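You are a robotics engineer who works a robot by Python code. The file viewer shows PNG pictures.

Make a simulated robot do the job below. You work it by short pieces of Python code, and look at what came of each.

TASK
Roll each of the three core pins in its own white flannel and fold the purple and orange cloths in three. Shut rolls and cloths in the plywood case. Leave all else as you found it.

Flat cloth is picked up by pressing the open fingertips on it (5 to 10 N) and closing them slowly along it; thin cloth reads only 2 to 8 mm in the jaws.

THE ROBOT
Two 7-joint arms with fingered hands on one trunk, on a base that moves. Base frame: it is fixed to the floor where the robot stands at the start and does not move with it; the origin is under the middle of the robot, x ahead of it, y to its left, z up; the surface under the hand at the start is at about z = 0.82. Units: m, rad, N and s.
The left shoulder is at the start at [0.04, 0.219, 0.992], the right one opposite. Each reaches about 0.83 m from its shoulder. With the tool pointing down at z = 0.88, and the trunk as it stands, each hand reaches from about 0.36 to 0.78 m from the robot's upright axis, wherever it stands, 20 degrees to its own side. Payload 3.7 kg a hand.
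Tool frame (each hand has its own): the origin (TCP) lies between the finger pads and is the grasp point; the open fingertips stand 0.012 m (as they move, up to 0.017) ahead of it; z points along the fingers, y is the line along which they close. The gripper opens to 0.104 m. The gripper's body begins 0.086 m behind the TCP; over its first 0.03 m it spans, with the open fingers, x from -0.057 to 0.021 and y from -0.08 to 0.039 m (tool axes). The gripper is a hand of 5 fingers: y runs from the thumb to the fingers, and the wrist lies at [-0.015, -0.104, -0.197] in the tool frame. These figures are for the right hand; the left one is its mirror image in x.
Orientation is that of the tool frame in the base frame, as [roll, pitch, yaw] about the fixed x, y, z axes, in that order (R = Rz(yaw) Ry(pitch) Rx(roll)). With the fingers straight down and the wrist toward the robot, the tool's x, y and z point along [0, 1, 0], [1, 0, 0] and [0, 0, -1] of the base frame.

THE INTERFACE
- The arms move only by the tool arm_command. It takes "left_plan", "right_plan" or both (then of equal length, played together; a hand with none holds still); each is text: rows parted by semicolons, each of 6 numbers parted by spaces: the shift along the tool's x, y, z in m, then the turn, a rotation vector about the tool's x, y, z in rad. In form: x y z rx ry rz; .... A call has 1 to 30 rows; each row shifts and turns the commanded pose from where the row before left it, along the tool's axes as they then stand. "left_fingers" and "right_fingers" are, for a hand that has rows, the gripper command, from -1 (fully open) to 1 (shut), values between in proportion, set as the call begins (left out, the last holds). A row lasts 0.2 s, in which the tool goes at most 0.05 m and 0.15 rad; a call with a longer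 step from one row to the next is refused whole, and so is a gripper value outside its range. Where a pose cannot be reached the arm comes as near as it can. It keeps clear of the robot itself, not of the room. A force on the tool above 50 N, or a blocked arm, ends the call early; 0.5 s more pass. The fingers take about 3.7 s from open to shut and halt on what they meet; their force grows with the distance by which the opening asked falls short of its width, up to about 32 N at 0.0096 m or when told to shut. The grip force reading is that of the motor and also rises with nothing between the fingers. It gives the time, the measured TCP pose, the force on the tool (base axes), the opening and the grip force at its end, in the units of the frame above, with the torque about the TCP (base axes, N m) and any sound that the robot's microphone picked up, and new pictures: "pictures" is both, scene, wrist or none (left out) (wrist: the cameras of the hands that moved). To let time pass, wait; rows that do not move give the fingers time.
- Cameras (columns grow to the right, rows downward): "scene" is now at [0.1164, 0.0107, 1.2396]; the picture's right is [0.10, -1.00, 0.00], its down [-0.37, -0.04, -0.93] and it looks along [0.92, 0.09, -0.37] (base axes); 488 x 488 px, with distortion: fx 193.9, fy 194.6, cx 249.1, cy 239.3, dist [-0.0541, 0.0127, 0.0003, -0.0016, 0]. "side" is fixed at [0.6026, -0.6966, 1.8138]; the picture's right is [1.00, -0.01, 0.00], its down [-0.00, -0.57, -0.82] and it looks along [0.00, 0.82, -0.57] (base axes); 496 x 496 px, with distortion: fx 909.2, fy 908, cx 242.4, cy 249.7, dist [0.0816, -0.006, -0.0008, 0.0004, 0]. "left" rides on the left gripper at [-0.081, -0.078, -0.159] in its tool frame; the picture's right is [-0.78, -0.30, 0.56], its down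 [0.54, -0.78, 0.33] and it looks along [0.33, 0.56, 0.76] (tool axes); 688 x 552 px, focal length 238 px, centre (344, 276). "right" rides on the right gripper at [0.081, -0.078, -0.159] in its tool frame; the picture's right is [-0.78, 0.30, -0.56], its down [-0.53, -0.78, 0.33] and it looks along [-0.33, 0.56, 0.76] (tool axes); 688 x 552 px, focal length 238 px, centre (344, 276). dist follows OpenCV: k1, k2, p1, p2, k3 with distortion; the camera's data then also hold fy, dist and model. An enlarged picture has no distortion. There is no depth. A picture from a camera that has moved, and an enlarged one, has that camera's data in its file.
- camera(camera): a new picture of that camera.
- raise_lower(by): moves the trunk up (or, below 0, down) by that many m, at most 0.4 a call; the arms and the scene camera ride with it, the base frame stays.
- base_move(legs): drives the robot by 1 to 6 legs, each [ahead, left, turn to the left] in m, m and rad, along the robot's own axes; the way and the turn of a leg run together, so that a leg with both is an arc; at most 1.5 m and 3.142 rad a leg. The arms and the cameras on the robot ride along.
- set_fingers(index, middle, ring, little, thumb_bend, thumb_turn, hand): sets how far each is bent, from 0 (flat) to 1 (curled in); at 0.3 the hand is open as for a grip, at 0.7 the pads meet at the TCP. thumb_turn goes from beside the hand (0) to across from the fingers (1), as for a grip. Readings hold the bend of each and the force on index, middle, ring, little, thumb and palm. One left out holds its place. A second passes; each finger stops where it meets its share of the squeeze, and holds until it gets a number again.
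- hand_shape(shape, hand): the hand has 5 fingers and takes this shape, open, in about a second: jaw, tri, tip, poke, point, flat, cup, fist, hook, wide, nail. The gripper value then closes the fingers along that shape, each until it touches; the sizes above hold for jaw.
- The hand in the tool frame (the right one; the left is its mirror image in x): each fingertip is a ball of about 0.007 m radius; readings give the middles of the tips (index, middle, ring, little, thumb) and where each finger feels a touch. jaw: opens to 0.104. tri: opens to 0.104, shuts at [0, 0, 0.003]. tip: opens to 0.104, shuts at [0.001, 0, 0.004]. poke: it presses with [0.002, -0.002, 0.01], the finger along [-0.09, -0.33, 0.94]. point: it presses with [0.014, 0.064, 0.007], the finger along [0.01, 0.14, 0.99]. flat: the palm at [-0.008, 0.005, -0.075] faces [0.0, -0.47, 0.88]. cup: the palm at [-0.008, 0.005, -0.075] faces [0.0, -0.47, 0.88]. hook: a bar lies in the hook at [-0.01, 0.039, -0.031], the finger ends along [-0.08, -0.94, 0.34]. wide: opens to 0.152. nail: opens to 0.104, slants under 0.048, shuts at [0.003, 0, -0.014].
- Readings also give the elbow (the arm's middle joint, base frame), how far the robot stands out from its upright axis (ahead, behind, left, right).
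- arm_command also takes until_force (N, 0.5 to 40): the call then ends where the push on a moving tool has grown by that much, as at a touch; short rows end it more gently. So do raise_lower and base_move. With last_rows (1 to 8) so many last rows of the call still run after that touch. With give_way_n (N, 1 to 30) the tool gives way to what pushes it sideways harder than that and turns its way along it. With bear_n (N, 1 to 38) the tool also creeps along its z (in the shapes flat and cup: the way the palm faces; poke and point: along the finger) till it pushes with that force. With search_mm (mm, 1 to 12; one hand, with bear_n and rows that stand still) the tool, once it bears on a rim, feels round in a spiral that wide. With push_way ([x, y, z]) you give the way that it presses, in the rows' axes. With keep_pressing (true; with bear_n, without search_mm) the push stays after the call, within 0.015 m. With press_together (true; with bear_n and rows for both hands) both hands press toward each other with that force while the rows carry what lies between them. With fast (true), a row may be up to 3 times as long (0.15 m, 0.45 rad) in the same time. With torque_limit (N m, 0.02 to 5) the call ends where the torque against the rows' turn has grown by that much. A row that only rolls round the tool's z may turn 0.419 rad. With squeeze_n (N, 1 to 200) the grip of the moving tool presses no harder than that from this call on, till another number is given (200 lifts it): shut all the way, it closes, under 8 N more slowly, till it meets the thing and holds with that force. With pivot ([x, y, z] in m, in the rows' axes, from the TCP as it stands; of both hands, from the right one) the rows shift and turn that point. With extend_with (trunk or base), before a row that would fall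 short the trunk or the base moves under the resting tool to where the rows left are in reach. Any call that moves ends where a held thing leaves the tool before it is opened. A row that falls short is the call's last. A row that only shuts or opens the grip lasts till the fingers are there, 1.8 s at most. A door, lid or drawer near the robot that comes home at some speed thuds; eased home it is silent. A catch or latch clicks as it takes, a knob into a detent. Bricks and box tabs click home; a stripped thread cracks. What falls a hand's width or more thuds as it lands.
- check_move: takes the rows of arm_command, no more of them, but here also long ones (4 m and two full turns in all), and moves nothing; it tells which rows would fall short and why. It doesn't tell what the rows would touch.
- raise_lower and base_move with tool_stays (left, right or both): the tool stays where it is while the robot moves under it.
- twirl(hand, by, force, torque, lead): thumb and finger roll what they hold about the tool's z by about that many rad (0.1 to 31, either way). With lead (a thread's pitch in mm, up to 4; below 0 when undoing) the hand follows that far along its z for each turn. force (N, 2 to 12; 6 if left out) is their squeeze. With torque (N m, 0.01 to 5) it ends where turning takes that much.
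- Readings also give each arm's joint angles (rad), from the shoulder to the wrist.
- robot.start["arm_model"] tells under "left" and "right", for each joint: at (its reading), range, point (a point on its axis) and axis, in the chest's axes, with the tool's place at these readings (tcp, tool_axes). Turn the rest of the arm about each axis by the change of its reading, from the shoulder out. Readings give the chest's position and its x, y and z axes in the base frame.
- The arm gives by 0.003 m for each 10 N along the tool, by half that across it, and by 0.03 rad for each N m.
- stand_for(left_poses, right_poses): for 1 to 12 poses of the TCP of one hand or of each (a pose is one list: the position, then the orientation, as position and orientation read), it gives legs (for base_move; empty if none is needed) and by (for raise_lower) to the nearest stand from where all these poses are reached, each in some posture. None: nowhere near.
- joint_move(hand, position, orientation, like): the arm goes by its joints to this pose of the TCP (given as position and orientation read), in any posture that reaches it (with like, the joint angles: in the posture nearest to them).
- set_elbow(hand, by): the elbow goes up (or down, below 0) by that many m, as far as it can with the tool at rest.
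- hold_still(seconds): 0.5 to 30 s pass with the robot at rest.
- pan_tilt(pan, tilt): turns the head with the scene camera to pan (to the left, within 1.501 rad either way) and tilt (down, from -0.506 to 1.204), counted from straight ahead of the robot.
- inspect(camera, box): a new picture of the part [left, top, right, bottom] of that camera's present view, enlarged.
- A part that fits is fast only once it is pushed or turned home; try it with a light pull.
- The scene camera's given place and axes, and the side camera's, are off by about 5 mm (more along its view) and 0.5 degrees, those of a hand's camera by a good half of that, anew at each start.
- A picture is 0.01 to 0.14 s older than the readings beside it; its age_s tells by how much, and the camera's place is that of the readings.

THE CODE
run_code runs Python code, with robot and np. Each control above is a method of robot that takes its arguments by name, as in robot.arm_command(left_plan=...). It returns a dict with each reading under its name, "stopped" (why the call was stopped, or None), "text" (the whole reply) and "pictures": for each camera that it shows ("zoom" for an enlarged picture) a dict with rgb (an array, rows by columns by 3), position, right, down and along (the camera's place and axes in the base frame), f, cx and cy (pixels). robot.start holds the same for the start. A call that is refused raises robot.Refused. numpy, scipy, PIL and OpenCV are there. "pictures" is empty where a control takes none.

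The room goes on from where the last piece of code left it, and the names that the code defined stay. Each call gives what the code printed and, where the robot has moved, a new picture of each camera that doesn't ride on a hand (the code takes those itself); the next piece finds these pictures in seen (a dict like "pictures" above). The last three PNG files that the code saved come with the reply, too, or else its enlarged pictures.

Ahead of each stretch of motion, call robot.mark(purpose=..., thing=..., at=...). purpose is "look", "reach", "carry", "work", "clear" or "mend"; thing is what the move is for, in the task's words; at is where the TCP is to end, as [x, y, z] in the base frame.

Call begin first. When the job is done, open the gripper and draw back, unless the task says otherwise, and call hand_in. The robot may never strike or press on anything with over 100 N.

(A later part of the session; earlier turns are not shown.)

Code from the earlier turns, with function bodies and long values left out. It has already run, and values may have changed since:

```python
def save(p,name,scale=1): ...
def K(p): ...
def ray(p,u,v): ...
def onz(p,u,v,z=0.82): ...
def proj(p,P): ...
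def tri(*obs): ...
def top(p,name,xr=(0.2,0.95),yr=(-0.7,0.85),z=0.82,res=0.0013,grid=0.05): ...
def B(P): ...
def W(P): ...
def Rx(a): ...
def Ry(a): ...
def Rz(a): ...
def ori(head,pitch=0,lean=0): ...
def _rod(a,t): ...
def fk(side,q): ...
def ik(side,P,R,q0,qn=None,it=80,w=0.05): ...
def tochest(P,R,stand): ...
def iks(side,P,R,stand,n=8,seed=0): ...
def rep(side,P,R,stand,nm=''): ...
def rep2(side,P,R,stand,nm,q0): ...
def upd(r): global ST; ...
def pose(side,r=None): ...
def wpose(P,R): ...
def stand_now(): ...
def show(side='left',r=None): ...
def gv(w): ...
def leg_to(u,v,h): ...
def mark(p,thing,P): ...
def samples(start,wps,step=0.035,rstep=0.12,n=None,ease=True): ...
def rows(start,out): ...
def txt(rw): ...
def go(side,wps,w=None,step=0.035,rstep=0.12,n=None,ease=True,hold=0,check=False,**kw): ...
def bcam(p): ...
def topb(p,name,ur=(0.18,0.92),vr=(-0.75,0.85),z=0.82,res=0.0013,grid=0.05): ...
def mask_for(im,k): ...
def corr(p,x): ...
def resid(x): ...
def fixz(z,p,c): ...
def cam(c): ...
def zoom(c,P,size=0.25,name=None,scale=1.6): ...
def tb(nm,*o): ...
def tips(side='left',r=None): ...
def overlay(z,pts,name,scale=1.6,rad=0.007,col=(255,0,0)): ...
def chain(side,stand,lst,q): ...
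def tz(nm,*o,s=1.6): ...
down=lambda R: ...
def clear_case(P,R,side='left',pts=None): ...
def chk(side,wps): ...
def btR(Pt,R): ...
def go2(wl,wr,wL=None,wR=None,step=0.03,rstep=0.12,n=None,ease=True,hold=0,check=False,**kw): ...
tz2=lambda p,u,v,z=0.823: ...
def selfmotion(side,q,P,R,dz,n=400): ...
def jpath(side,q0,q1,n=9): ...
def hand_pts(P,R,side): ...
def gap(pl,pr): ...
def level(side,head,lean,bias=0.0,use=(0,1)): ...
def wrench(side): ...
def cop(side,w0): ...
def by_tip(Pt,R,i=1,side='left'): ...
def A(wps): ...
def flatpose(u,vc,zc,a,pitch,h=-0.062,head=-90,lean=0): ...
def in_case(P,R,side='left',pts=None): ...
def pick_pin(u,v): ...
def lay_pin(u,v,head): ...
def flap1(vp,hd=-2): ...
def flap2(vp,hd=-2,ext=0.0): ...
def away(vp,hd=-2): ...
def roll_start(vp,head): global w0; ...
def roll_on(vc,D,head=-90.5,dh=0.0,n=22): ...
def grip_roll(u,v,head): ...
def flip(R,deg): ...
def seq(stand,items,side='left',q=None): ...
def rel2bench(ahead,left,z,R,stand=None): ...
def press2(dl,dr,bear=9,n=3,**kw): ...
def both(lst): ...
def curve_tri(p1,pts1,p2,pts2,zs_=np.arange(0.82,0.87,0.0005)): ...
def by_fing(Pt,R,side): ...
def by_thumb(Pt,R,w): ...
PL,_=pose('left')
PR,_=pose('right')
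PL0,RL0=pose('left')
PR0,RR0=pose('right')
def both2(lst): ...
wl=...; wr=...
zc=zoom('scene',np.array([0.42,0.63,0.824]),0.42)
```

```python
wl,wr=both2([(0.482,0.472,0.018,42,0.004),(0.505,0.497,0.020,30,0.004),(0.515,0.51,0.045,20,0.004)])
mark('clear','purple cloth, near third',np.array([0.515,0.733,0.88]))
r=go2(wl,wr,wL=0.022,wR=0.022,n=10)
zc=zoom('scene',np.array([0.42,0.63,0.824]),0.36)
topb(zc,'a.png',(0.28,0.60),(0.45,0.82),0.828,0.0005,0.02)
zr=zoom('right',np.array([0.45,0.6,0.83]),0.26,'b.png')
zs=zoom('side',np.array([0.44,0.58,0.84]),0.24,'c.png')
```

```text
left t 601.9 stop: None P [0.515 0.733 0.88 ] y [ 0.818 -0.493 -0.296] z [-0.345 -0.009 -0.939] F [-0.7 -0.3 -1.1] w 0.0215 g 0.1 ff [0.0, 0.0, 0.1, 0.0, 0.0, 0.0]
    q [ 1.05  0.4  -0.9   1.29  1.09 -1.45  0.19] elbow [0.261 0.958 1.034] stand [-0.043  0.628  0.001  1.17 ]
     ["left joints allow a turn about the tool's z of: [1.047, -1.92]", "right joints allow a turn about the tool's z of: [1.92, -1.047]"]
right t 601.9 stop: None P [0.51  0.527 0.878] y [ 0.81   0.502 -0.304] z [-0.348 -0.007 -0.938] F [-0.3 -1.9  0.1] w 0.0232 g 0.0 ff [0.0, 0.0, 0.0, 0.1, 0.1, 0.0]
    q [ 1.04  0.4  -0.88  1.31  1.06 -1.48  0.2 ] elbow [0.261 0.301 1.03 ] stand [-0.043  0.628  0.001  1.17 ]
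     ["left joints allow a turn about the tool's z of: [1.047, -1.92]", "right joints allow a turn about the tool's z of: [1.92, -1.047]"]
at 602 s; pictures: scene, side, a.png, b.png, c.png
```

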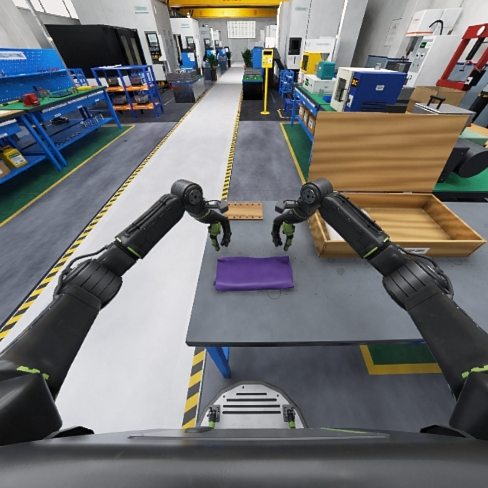

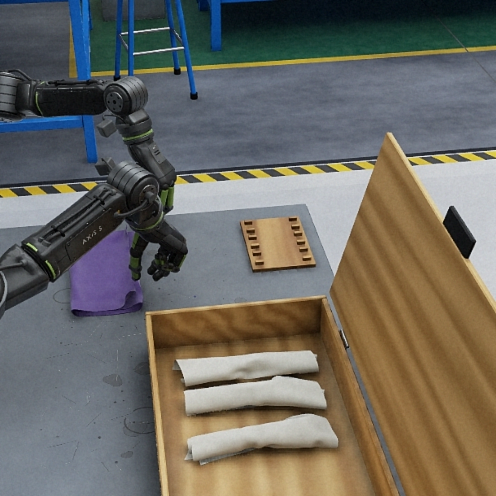

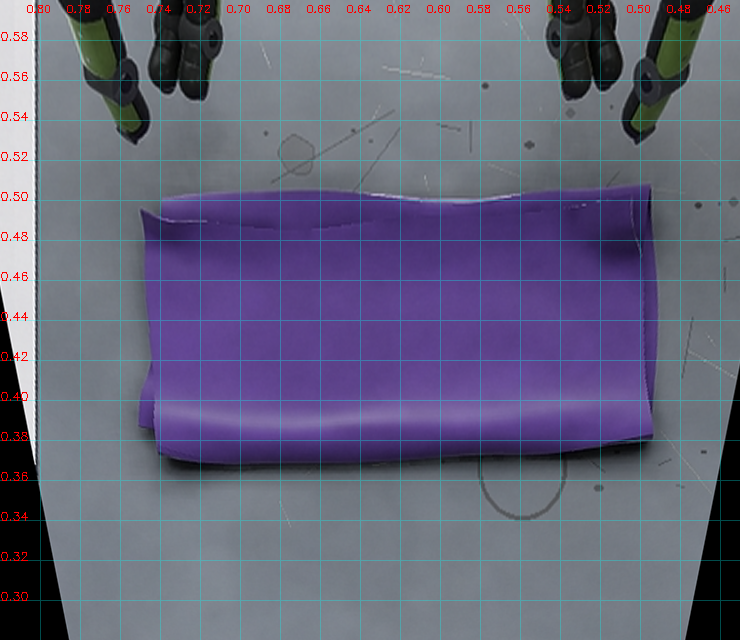

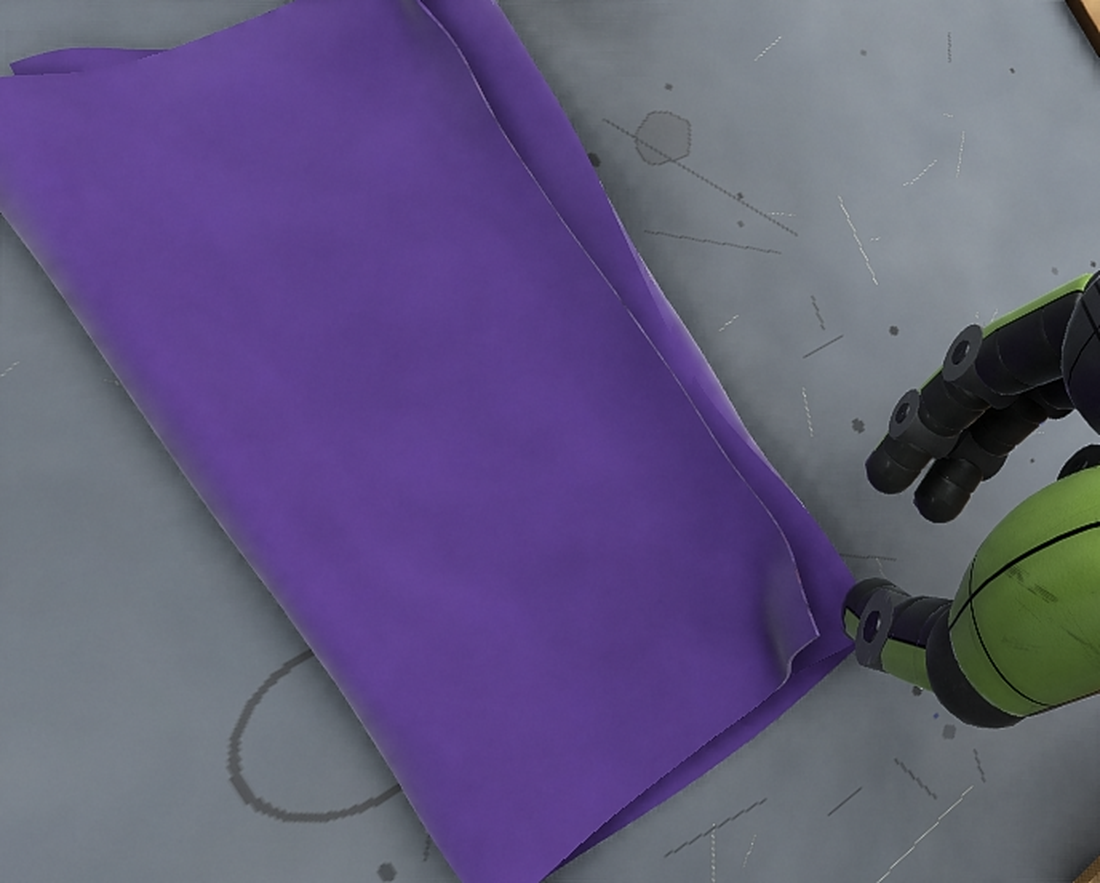

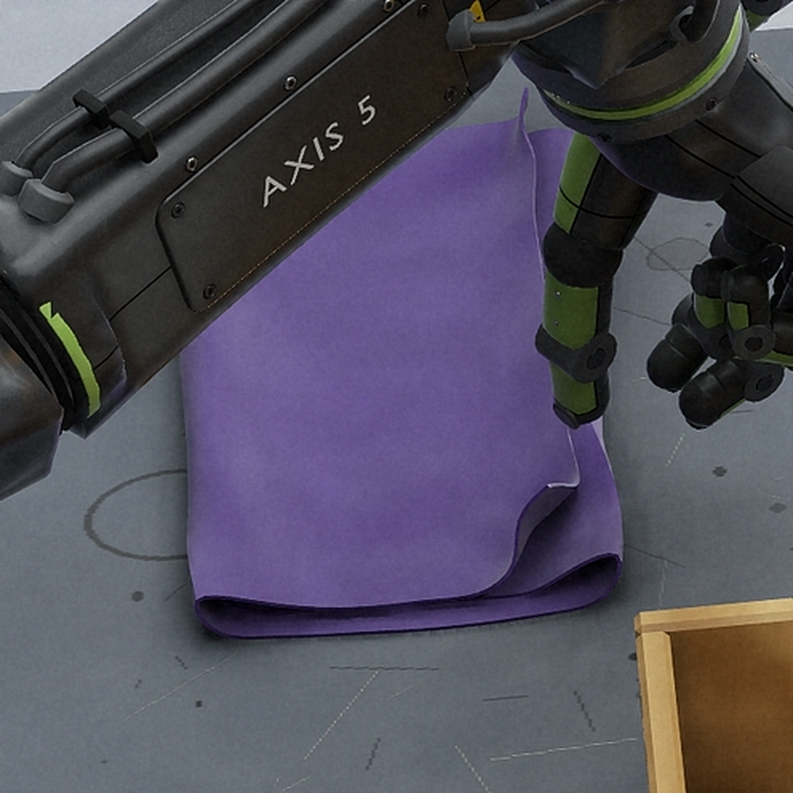

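```python
for st_ in [(0.06,-0.03,0,1.17),(0.06,-0.03,0,1.12)]:
  for h,ln in ((-60,0),(-70,0),(-70,8),(-80,10)):
    seq(st_,[('over%d/%d'%(h,ln),[0.70,0.06,0.95],ori(h,0,ln)),('back',[0.714,0.06,0.85],ori(h,0,ln))],q=np.array([1,0.5,-1,1.3,1.2,-1.2,-0.6]))
for h,ln,p in ((60,0,0),(70,0,0),(70,8,0),(80,10,0),(70,8,10)):
    print(h,ln,p,in_case([0.714,-0.12,0.85],ori(h,p,-ln),'right'),in_case([0.714,0.06,0.85],ori(-h,p,ln),'left'))
zc=zoom('scene',np.array([0.43,0.63,0.824]),0.32,'a.png')
pl=cam('left');pr=cam('right')
topb(pl,'b.png',(0.32,0.56),(0.45,0.80),0.831,0.0004,0.02)
topb(pr,'c.png',(0.32,0.56),(0.45,0.80),0.824,0.0004,0.02)
```

```text
(0.06, -0.03, 0, 1.17)
  over-60/0  [ 1.25  0.3  -0.87  0.94  1.31 -1.29 -0.61] err 0.000 elbow [0.4  0.27 1.09] low 0.937
  back       [ 1.15  0.19 -0.86  0.67  1.3  -1.13 -0.83] err 0.000 elbow [0.39 0.23 1.05] low 0.837
(0.06, -0.03, 0, 1.17)
  over-70/0  [ 1.3   0.25 -0.89  0.77  1.42 -1.34 -0.86] err 0.000 elbow [0.4  0.25 1.1 ] low 0.937
  back       [ 1.24  0.1  -0.84  0.39  1.4  -1.2  -1.16] err 0.000 elbow [0.4  0.2  1.08] low 0.837
(0.06, -0.03, 0, 1.17)
  over-70/8  [ 1.23  0.31 -0.87  1.    1.31 -1.28 -0.79] err 0.000 elbow [0.39 0.27 1.08] low 0.9358
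  back       [ 1.12  0.22 -0.86  0.76  1.28 -1.12 -1.  ] err 0.000 elbow [0.39 0.24 1.05] low 0.8358
(0.06, -0.03, 0, 1.17)
  over-80/10 [ 1.25  0.3  -0.88  0.92  1.4  -1.31 -1.02] err 0.000 elbow [0.4  0.27 1.09] low 0.9355
  back       [ 1.16  0.19 -0.86  0.65  1.37 -1.17 -1.26] err 0.000 elbow [0.39 0.23 1.06] low 0.8355
(0.06, -0.03, 0, 1.12)
  over-60/0  [ 1.34  0.3  -0.89  0.93  1.36 -1.35 -0.57] err 0.000 elbow [0.4  0.27 1.06] low 0.937
  back       [ 1.21  0.23 -0.86  0.77  1.3  -1.21 -0.74] err 0.000 elbow [0.4  0.25 1.02] low 0.837
(0.06, -0.03, 0, 1.12)
  over-70/0  [ 1.39  0.25 -0.91  0.77  1.46 -1.4  -0.82] err 0.000 elbow [0.41 0.25 1.08] low 0.937
  back       [ 1.28  0.16 -0.86  0.55  1.4  -1.27 -1.03] err 0.000 elbow [0.41 0.22 1.04] low 0.837
(0.06, -0.03, 0, 1.12)
  over-70/8  [ 1.32  0.32 -0.89  1.    1.35 -1.34 -0.75] err 0.000 elbow [0.4  0.27 1.06] low 0.9358
  back       [ 1.18  0.25 -0.86  0.85  1.29 -1.2  -0.92] err 0.000 elbow [0.39 0.25 1.02] low 0.8358
(0.06, -0.03, 0, 1.12)
  over-80/10 [ 1.35  0.3  -0.9   0.92  1.44 -1.37 -0.98] err 0.000 elbow [0.4  0.27 1.07] low 0.9355
  back       [ 1.21  0.23 -0.86  0.75  1.38 -1.24 -1.16] err 0.000 elbow [0.4  0.24 1.02] low 0.8355
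60 0 0 {'front': 0.118, 'back': 0.015, 'right': -0.002, 'left': 0.442, 'lid': 0.016} {'front': 0.118, 'back': 0.015, 'right': 0.19, 'left': 0.212, 'lid': 0.016}
70 0 0 {'front': 0.122, 'back': 0.015, 'right': -0.005, 'left': 0.441, 'lid': 0.015} {'front': 0.122, 'back': 0.015, 'right': 0.189, 'left': 0.207, 'lid': 0.015}
70 8 0 {'front': 0.098, 'back': 0.02, 'right': -0.003, 'left': 0.44, 'lid': 0.022} {'front': 0.098, 'back': 0.02, 'right': 0.188, 'left': 0.215, 'lid': 0.022}
80 10 0 {'front': 0.098, 'back': 0.023, 'right': -0.006, 'left': 0.438, 'lid': 0.025} {'front': 0.098, 'back': 0.023, 'right': 0.186, 'left': 0.21, 'lid': 0.025}
70 8 10 {'front': 0.113, 'back': 0.017, 'right': 0.01, 'left': 0.437, 'lid': 0.019} {'front': 0.113, 'back': 0.017, 'right': 0.185, 'left': 0.252, 'lid': 0.019}
at 602 s; pictures: a.png, b.png, c.png
```

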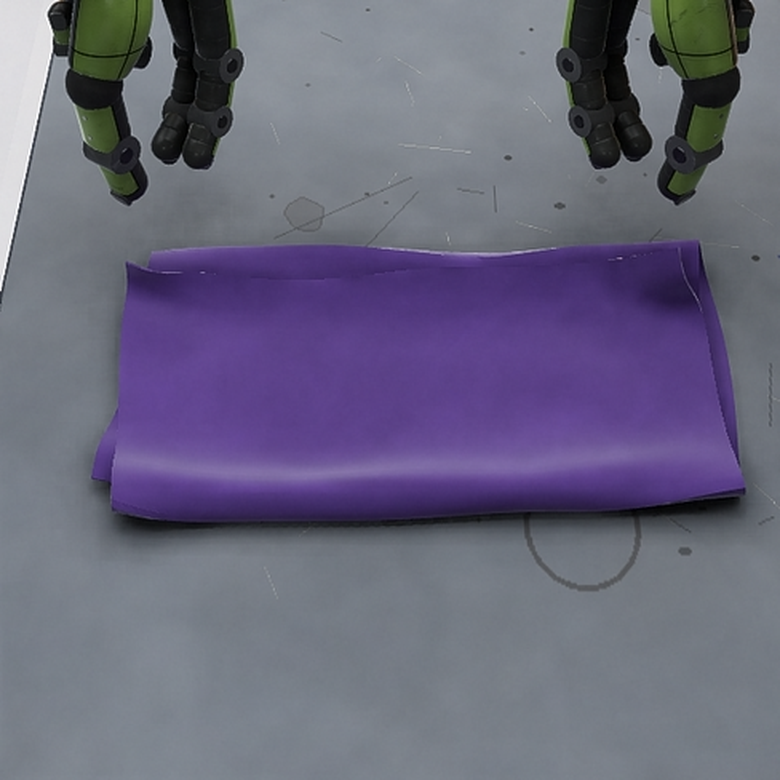

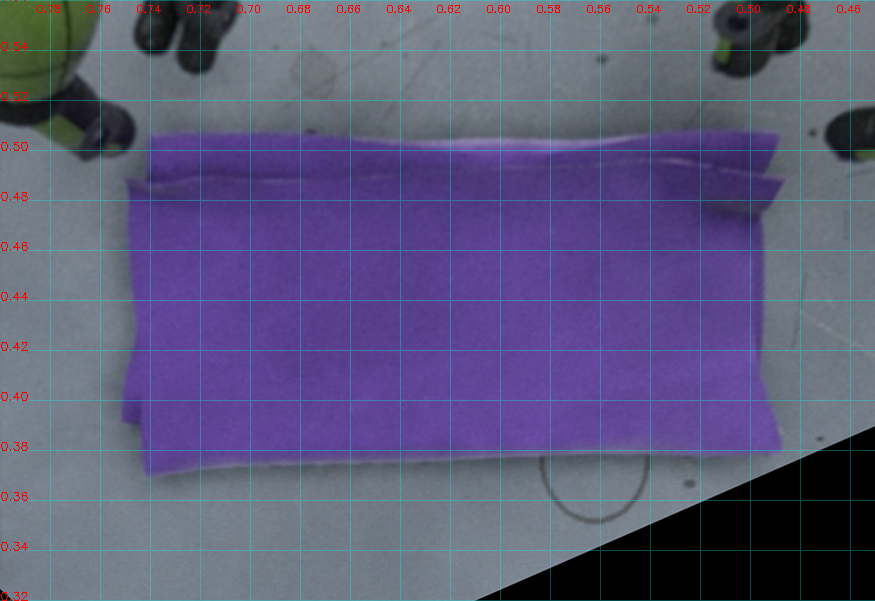

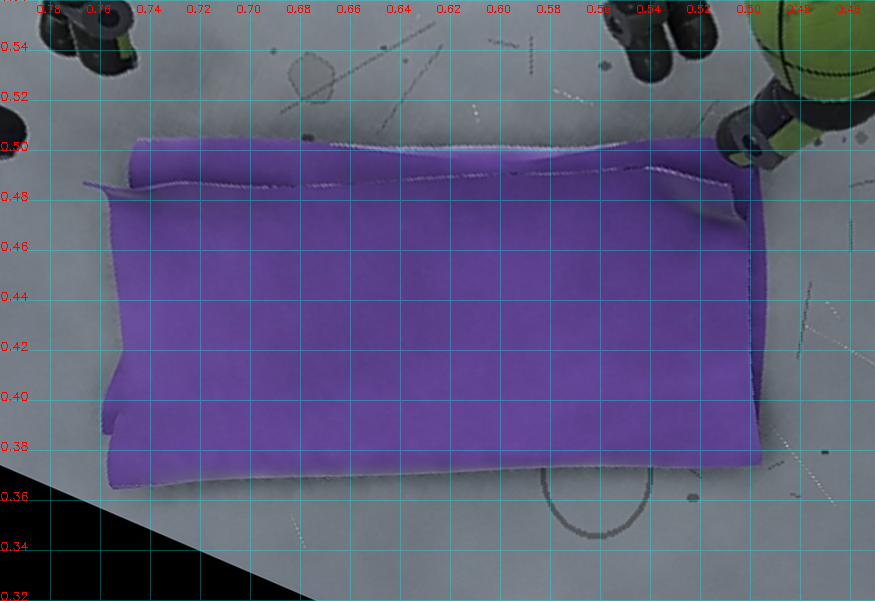

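```python
RL=ori(-65,-0.3);RR=ori(65,0.1)
PL=np.array([0.436,0.716,0.847]);PR=np.array([0.433,0.536,0.842])
wl=[(np.array([0.46,0.722,0.888]),ori(-55,6)),(PL+[0,0,0.015],RL),(PL,RL)]
wr=[(np.array([0.457,0.533,0.884]),ori(55,6)),(PR+[0,0,0.015],RR),(PR,RR)]
print(gap((PL,RL),(PR,RR)),go2(wl,wr,check=True)[:30])
mark('reach','folded purple cloth',PL)
r=go2(wl,wr,wL=0.032,wR=0.032,step=0.022)
wl0=wrench('left');wr0=wrench('right')
r=go2([(PL-[0,0,0.012],RL)],[(PR-[0,0,0.012],RR)],n=3,ease=False,until_force=2.5)
r=press2(0,0,bear=9,n=4)
print(tips('left').round(4),tips('right').round(4))
zl=zoom('left',PL-[0,0,0.015],0.16,'a.png');zr=zoom('right',PR-[0,0,0.015],0.16,'b.png')
zc=zoom('scene',np.array([0.43,0.63,0.824]),0.32,'c.png')
```

```text
(0.079, 3, 3) every row is in reach
left fin
left t 604.2 stop: None P [0.436 0.716 0.847] y [ 0.427 -0.904  0.006] z [ 0.006 -0.003 -1.   ] F [-0.5  0.1  0.1] w 0.031 g 0.0 ff [0.0, 0.0, 0.0, 0.0, 0.0, 0.0]
    q [ 0.81  0.63 -0.92  1.74  1.18 -1.15 -0.31] elbow [0.197 1.021 0.996] stand [-0.043  0.628  0.001  1.17 ]
     ["left joints allow a turn about the tool's z of: [2.793, -1.745]", "right joints allow a turn about the tool's z of: [1.92, -2.793]"]
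right t 604.2 stop: None P [0.432 0.536 0.841] y [ 0.424  0.906 -0.002] z [-0.001 -0.001 -1.   ] F [ 0.1 -0.3  0.2] w 0.0325 g 0.0 ff [0.1, 0.0, 0.0, 0.1, 0.1, 0.0]
    q [ 0.78  0.64 -0.89  1.74  1.17 -1.16 -0.32] elbow [0.192 0.234 0.991] stand [-0.043  0.628  0.001  1.17 ]
     ["left joints allow a turn about the tool's z of: [2.793, -1.745]", "right joints allow a turn about the tool's z of: [1.92, -2.793]"]
left t 605.5 stop: stopped in row 3 (left hand): the force on the tool changed by as much as was asked; the commanded pose now lies on the row's line, as far along as the tool got P [0.436 0.715 0.839] y [ 0.42  -0.908  0.005] z [ 0.004 -0.003 -1.   ] F [-0.1  0.4  1.2] w 0.0313 g 0.1 ff [0.0, 0.0, 0.0, 0.0, 0.0, 0.1]
    q [ 0.8   0.62 -0.92  1.72  1.18 -1.14 -0.33] elbow [0.195 1.019 0.993] stand [-0.043  0.628  0.001  1.17 ]
     ["left joints allow a turn about the tool's z of: [2.793, -1.92]", "right joints allow a turn about the tool's z of: [2.094, -2.793]", "stopped in row 3 (left hand): the force on the tool changed by as much as was asked; the commanded pose now lies on the row's line, as far along as the tool got"]
right t 605.5 stop: stopped in row 3 (left hand): the force on the tool changed by as much as was asked; the commanded pose now lies on the row's line, as far along as the tool got P [0.434 0.536 0.834] y [ 0.426  0.905 -0.004] z [-0.003 -0.002 -1.   ] F [ 0.1 -0.3  1.3] w 0.033 g 0.1 ff [0.0, 0.0, 0.0, 0.0, 0.0, 0.0]
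    q [ 0.77  0.63 -0.9   1.73  1.17 -1.15 -0.34] elbow [0.191 0.235 0.988] stand [-0.043  0.628  0.001  1.17 ]
     ["left joints allow a turn about the tool's z of: [2.793, -1.92]", "right joints allow a turn about the tool's z of: [2.094, -2.793]", "stopped in row 3 (left hand): the force on the tool changed by as much as was asked; the commanded pose now lies on the row's line, as far along as the tool got"]
left t 606.6 stop: None P [0.436 0.716 0.839] y [ 0.42  -0.908  0.004] z [ 0.006 -0.001 -1.   ] F [-0.9  0.9  9.8] w 0.0295 g 0.1 ff [0.0, 0.0, 0.0, 0.0, 0.1, 0.0]
    q [ 0.8   0.62 -0.92  1.71  1.18 -1.14 -0.34] elbow [0.196 1.019 0.993] stand [-0.043  0.628  0.001  1.17 ]
     ["left joints allow a turn about the tool's z of: [2.793, -1.92]", "right joints allow a turn about the tool's z of: [2.094, -2.793]"]
right t 606.6 stop: None P [0.433 0.536 0.834] y [ 0.426  0.905 -0.006] z [-0.001 -0.006 -1.   ] F [-0.4 -0.9  9.9] w 0.031 g 0.2 ff [0.0, 0.0, 0.0, 0.0, 0.1, 0.1]
    q [ 0.77  0.62 -0.9   1.72  1.16 -1.15 -0.34] elbow [0.192 0.236 0.988] stand [-0.043  0.628  0.001  1.17 ]
     ["left joints allow a turn about the tool's z of: [2.793, -1.92]", "right joints allow a turn about the tool's z of: [2.094, -2.793]"]
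('F', array([-0.4,  0.9,  9.7]), 'cop(tool x,y)', array([-0.   , -0.021])) ('F', array([-0.5, -0.6,  9.7]), 'cop(tool x,y)', array([ 0.004, -0.025]))
[[0.439 0.692 0.835]
 [0.453 0.698 0.836]
 [0.456 0.732 0.894]
 [0.464 0.739 0.902]
 [0.426 0.737 0.836]] [[0.436 0.561 0.829]
 [0.451 0.553 0.829]
 [0.453 0.519 0.889]
 [0.463 0.513 0.896]
 [0.423 0.514 0.83 ]]
at 607 s; pictures: scene, side, a.png, b.png, c.png
```

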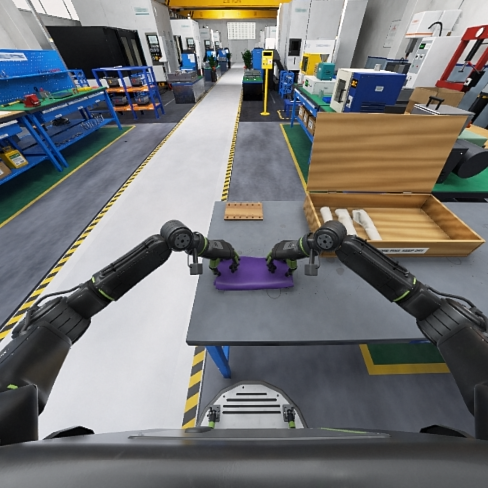

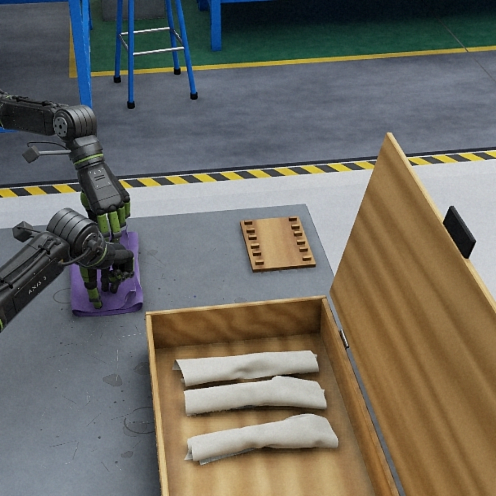

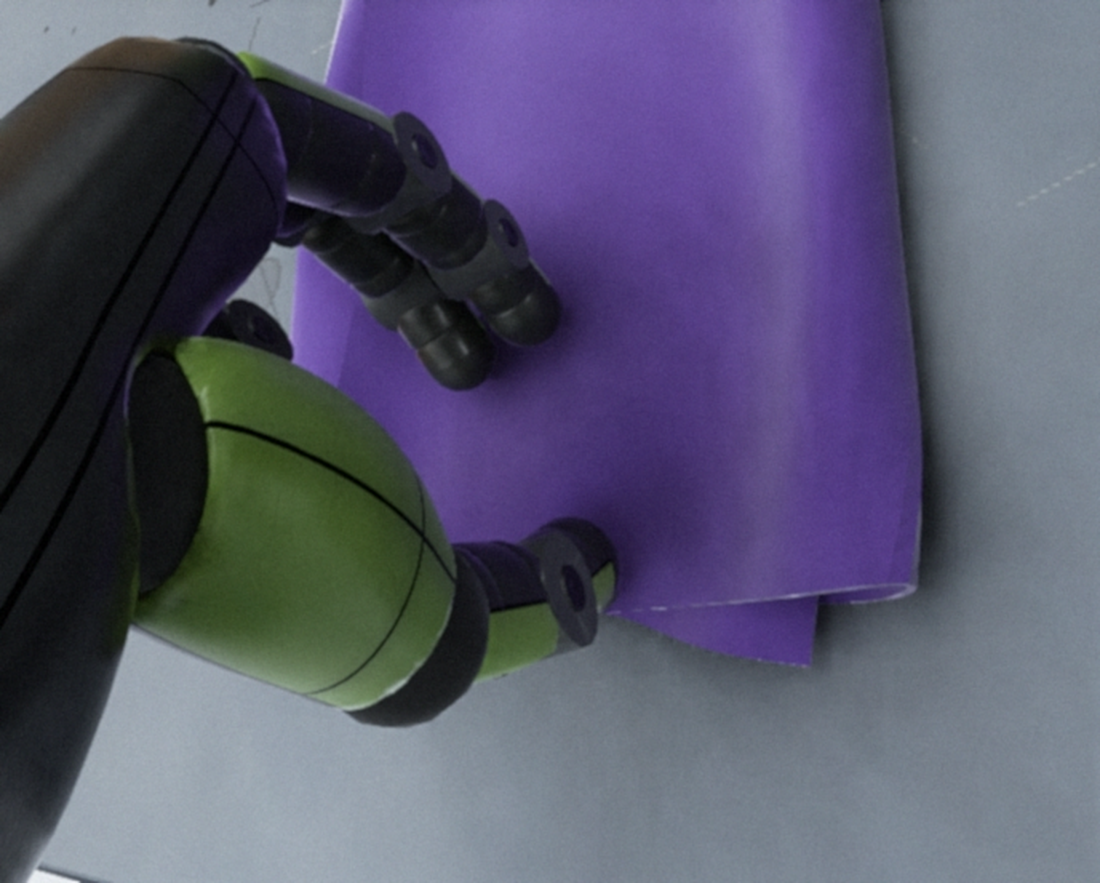

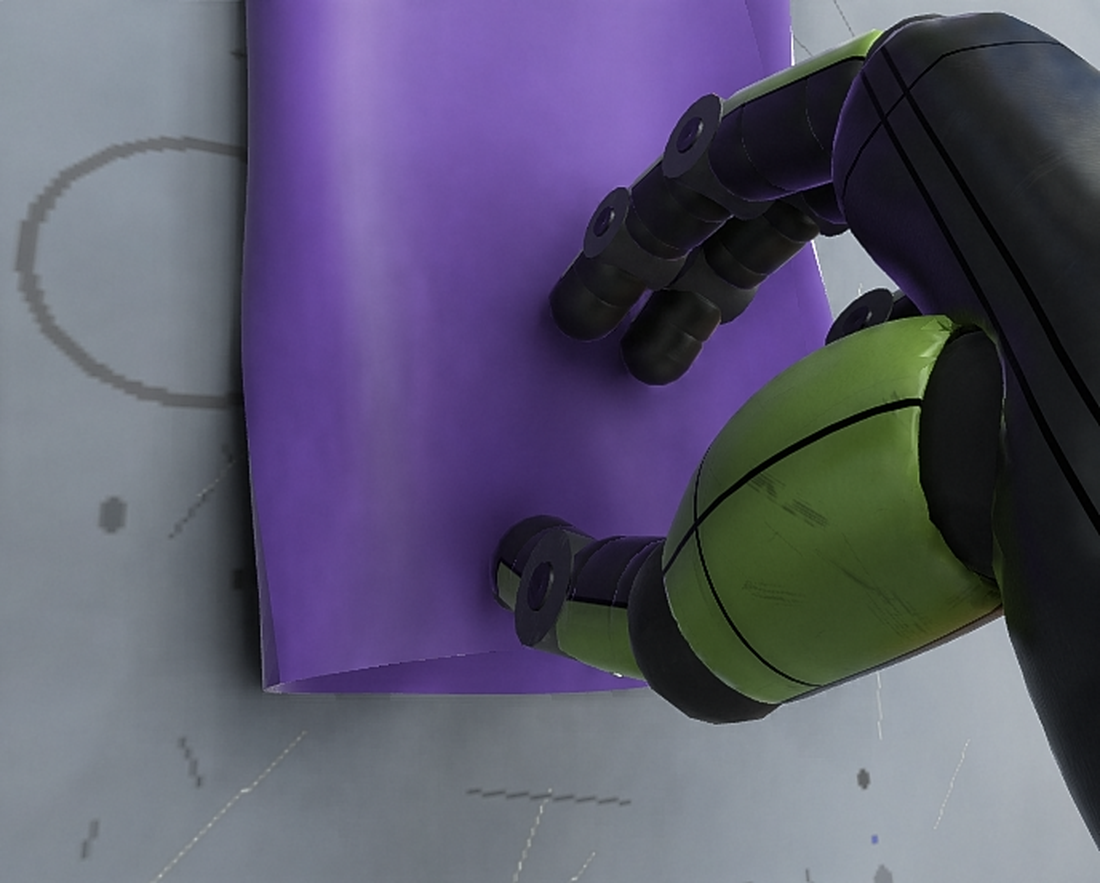

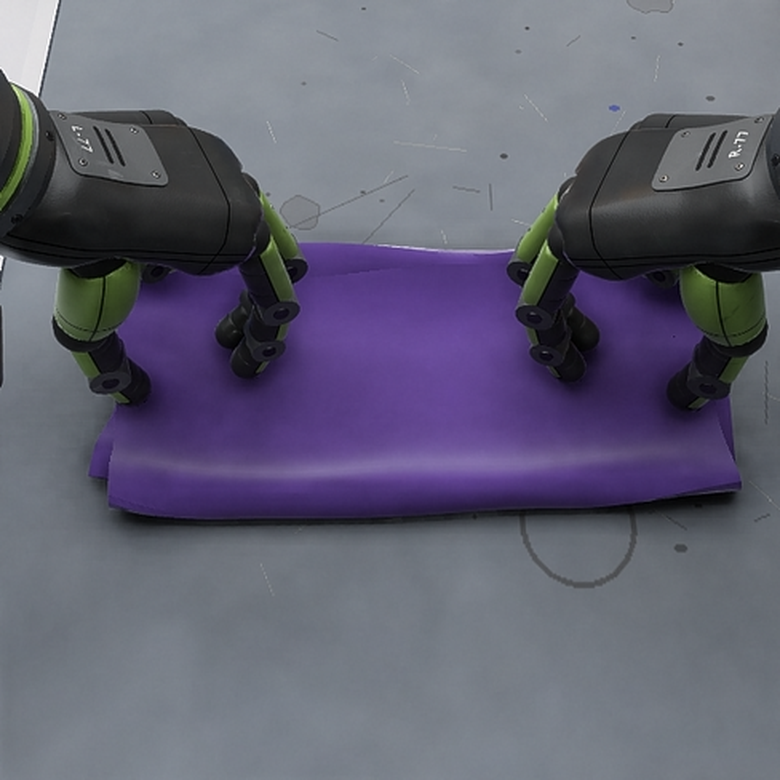

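```python
mark('work','folded purple cloth',PL)
r=press2(0.6,0.8,bear=9)
```

```text
left t 607.9 stop: None P [0.437 0.714 0.837] y [ 0.418 -0.909 -0.004] z [ 0.     0.004 -1.   ] F [-1.2 -1.4  8.2] w 0.0282 g 4.3 ff [0.0, 0.1, 0.0, 0.0, 0.1, 0.0]
    q [ 0.8   0.61 -0.93  1.7   1.18 -1.14 -0.34] elbow [0.198 1.017 0.993] stand [-0.043  0.628  0.001  1.17 ]
     ["left joints allow a turn about the tool's z of: [2.793, -1.92]", "right joints allow a turn about the tool's z of: [2.094, -2.793]"]
right t 607.9 stop: None P [0.434 0.538 0.832] y [ 0.426  0.905 -0.008] z [ 0.001 -0.009 -1.   ] F [-0.2  1.4  8.2] w 0.0288 g 2.8 ff [0.1, 0.0, 0.0, 0.0, 0.0, 0.1]
    q [ 0.77  0.62 -0.9   1.72  1.16 -1.15 -0.34] elbow [0.192 0.238 0.988] stand [-0.043  0.628  0.001  1.17 ]
     ["left joints allow a turn about the tool's z of: [2.793, -1.92]", "right joints allow a turn about the tool's z of: [2.094, -2.793]"]
('F', array([-0.7, -1.5,  8.1]), 'cop(tool x,y)', array([-0.006,  0.017])) ('F', array([-0.2,  1.8,  8. ]), 'cop(tool x,y)', array([0.004, 0.004]))
at 608 s; pictures: scene, side
```

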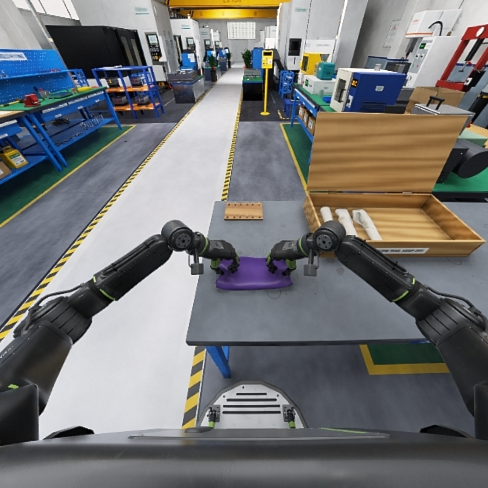

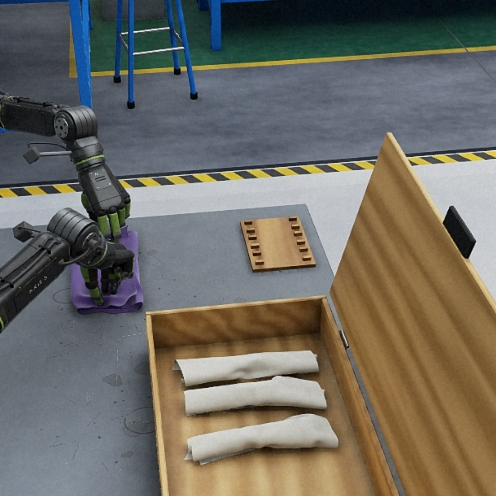

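```python
def close2(dl,dr,shift=0.013,n=5,hold=5,bear=9.5,sq=12):
    def pl_(d): return ';'.join(['0 %.5f 0 %.5f 0 0'%(shift/n,np.radians(d) if i==0 else 0) for i in range(n)]+['0 0 0 0 0 0']*hold)
    r=upd(robot.arm_command(left_plan=pl_(dl),right_plan=pl_(dr),bear_n=bear,left_fingers=1,right_fingers=1,squeeze_n=sq));show('left');show('right');print(cop('left',wl0),cop('right',wr0));return r
r=close2(-0.35,-0.1)
print(tips('left').round(4),tips('right').round(4))
zl=zoom('left',PL-[0,0.01,0.015],0.16,'a.png');zs=zoom('side',np.array([0.44,0.55,0.84]),0.2,'b.png')
zc=zoom('scene',np.array([0.43,0.63,0.824]),0.32,'c.png')
```

```text
left t 610.4 stop: None P [0.442 0.704 0.837] y [ 0.42  -0.908  0.006] z [ 0.003 -0.005 -1.   ] F [-2.1  1.5  9.8] w 0.0115 g 11.9 ff [0.1, 0.1, 0.1, 0.0, 0.1, 0.0]
    q [ 0.81  0.58 -0.93  1.68  1.17 -1.14 -0.33] elbow [0.203 1.008 0.99 ] stand [-0.043  0.628  0.001  1.17 ]
     ["left joints allow a turn about the tool's z of: [2.618, -1.92]", "right joints allow a turn about the tool's z of: [2.094, -2.618]"]
right t 610.4 stop: None P [0.44  0.548 0.832] y [ 0.427  0.904 -0.007] z [ 0.004 -0.009 -1.   ] F [ 0.3 -1.5  8.1] w 0.0114 g 12.0 ff [0.0, 0.0, 0.0, 0.0, 0.0, 0.1]
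    q [ 0.78  0.59 -0.91  1.69  1.14 -1.15 -0.33] elbow [0.199 0.247 0.986] stand [-0.043  0.628  0.001  1.17 ]
     ["left joints allow a turn about the tool's z of: [2.618, -1.92]", "right joints allow a turn about the tool's z of: [2.094, -2.618]"]
('F', array([-1.6,  1.4,  9.7]), 'cop(tool x,y)', array([-0.   ,  0.006])) ('F', array([ 0.2, -1.1,  7.9]), 'cop(tool x,y)', array([0.005, 0.004]))
[[0.439 0.691 0.833]
 [0.453 0.7   0.835]
 [0.461 0.719 0.902]
 [0.473 0.724 0.907]
 [0.438 0.71  0.837]] [[0.435 0.559 0.828]
 [0.452 0.552 0.829]
 [0.46  0.534 0.897]
 [0.47  0.528 0.902]
 [0.437 0.544 0.832]]
at 610 s; pictures: scene, side, a.png, b.png, c.png
```

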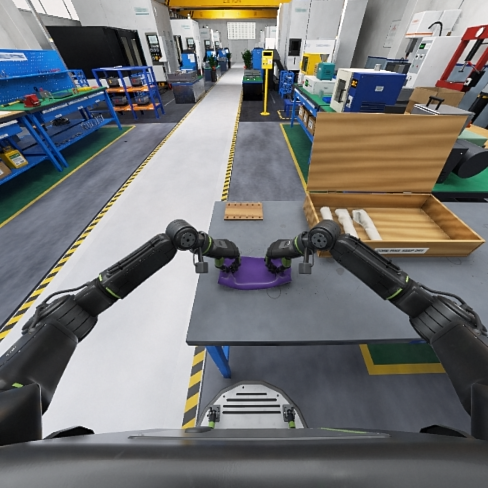

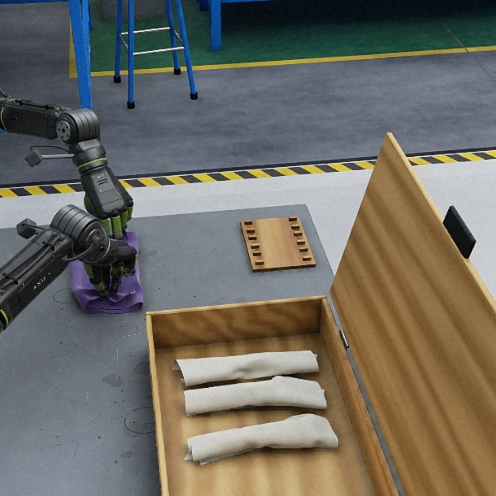

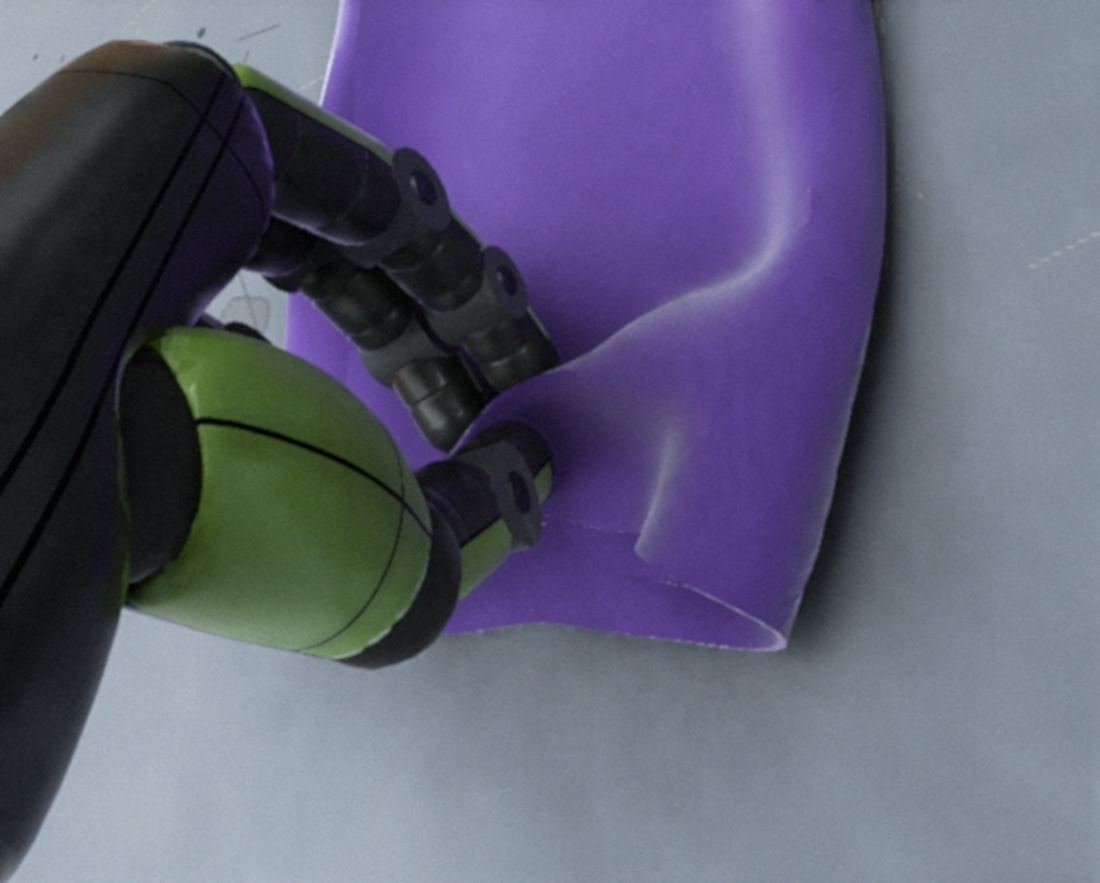

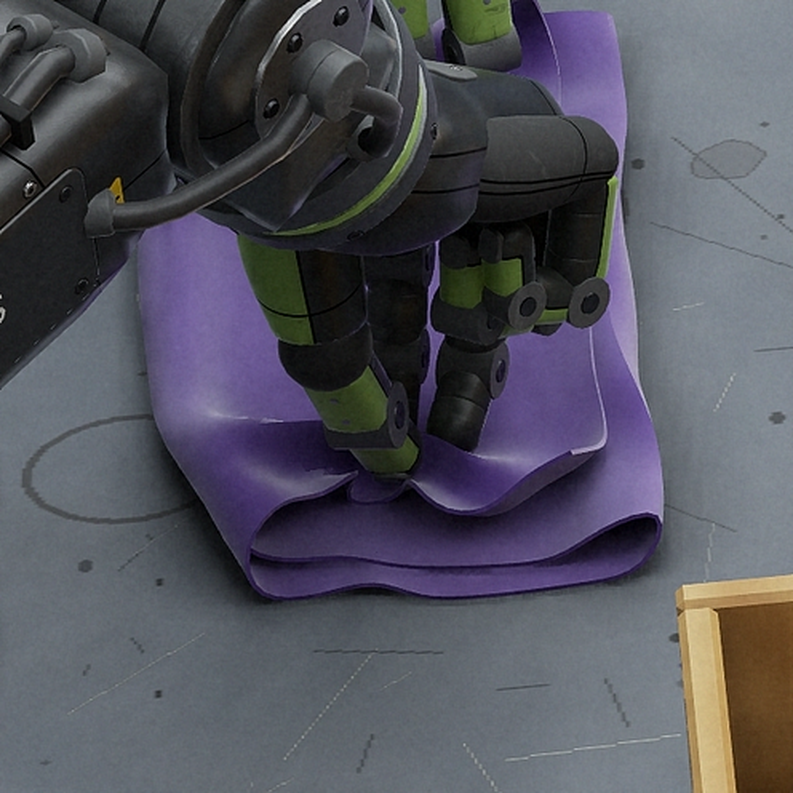

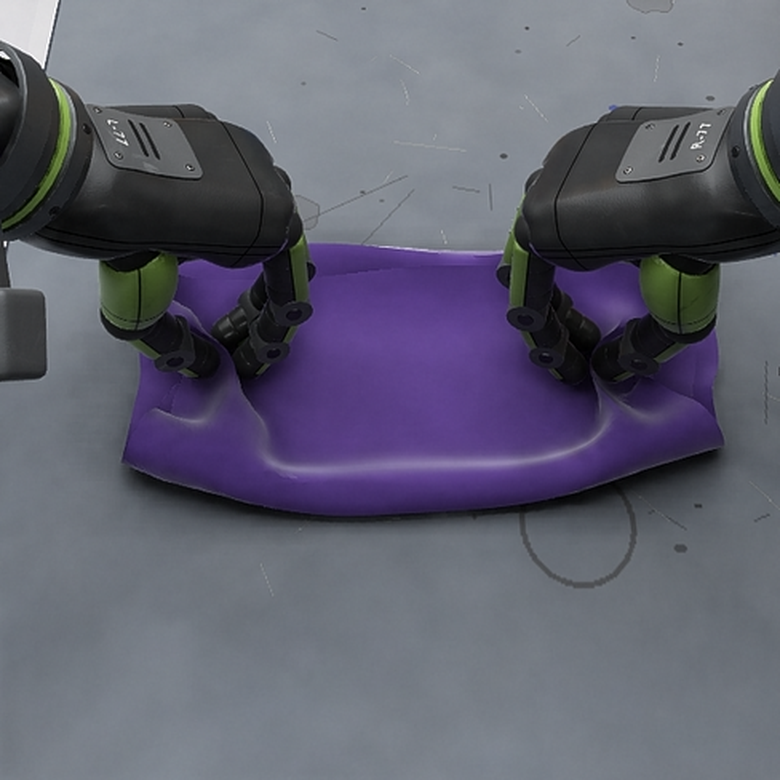

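```python
PL0,RL0=pose('left');PR0,RR0=pose('right')
mark('carry','folded purple cloth',PL0+[0,0,0.025])
r=go2([(PL0+[0,0,0.025],RL0)],[(PR0+[0,0,0.025],RR0)],n=4,ease=False)
print(tips('left').round(4),tips('right').round(4))
zl=zoom('left',PL-[0,0.01,0.005],0.16,'a.png');zs=zoom('side',np.array([0.44,0.55,0.84]),0.2,'b.png')
zc=zoom('scene',np.array([0.43,0.63,0.824]),0.32,'c.png')
```

```text
left t 611.7 stop: None P [0.441 0.704 0.856] y [ 0.42  -0.908 -0.   ] z [ 0.002  0.001 -1.   ] F [-0.7 -0.3 -0.3] w 0.0111 g 12.2 ff [0.1, 0.0, 0.0, 0.0, 0.0, 0.0]
    q [ 0.84  0.59 -0.92  1.72  1.18 -1.18 -0.3 ] elbow [0.207 1.011 0.998] stand [-0.043  0.628  0.001  1.17 ]
     ["left joints allow a turn about the tool's z of: [2.793, -1.745]", "right joints allow a turn about the tool's z of: [1.745, -2.793]"]
right t 611.7 stop: None P [0.439 0.547 0.851] y [ 0.426  0.905 -0.014] z [-0.001 -0.014 -1.   ] F [0. 0. 0.] w 0.0092 g 11.8 ff [0.0, 0.1, 0.0, 0.0, 0.1, 0.0]
    q [ 0.81  0.59 -0.9   1.73  1.15 -1.2  -0.3 ] elbow [0.204 0.245 0.993] stand [-0.043  0.628  0.001  1.17 ]
     ["left joints allow a turn about the tool's z of: [2.793, -1.745]", "right joints allow a turn about the tool's z of: [1.745, -2.793]"]
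[[0.439 0.692 0.853]
 [0.453 0.701 0.853]
 [0.461 0.719 0.921]
 [0.473 0.724 0.926]
 [0.438 0.71  0.856]] [[0.436 0.559 0.848]
 [0.45  0.55  0.847]
 [0.46  0.534 0.916]
 [0.47  0.528 0.922]
 [0.436 0.543 0.851]]
at 612 s; pictures: scene, side, a.png, b.png, c.png
```

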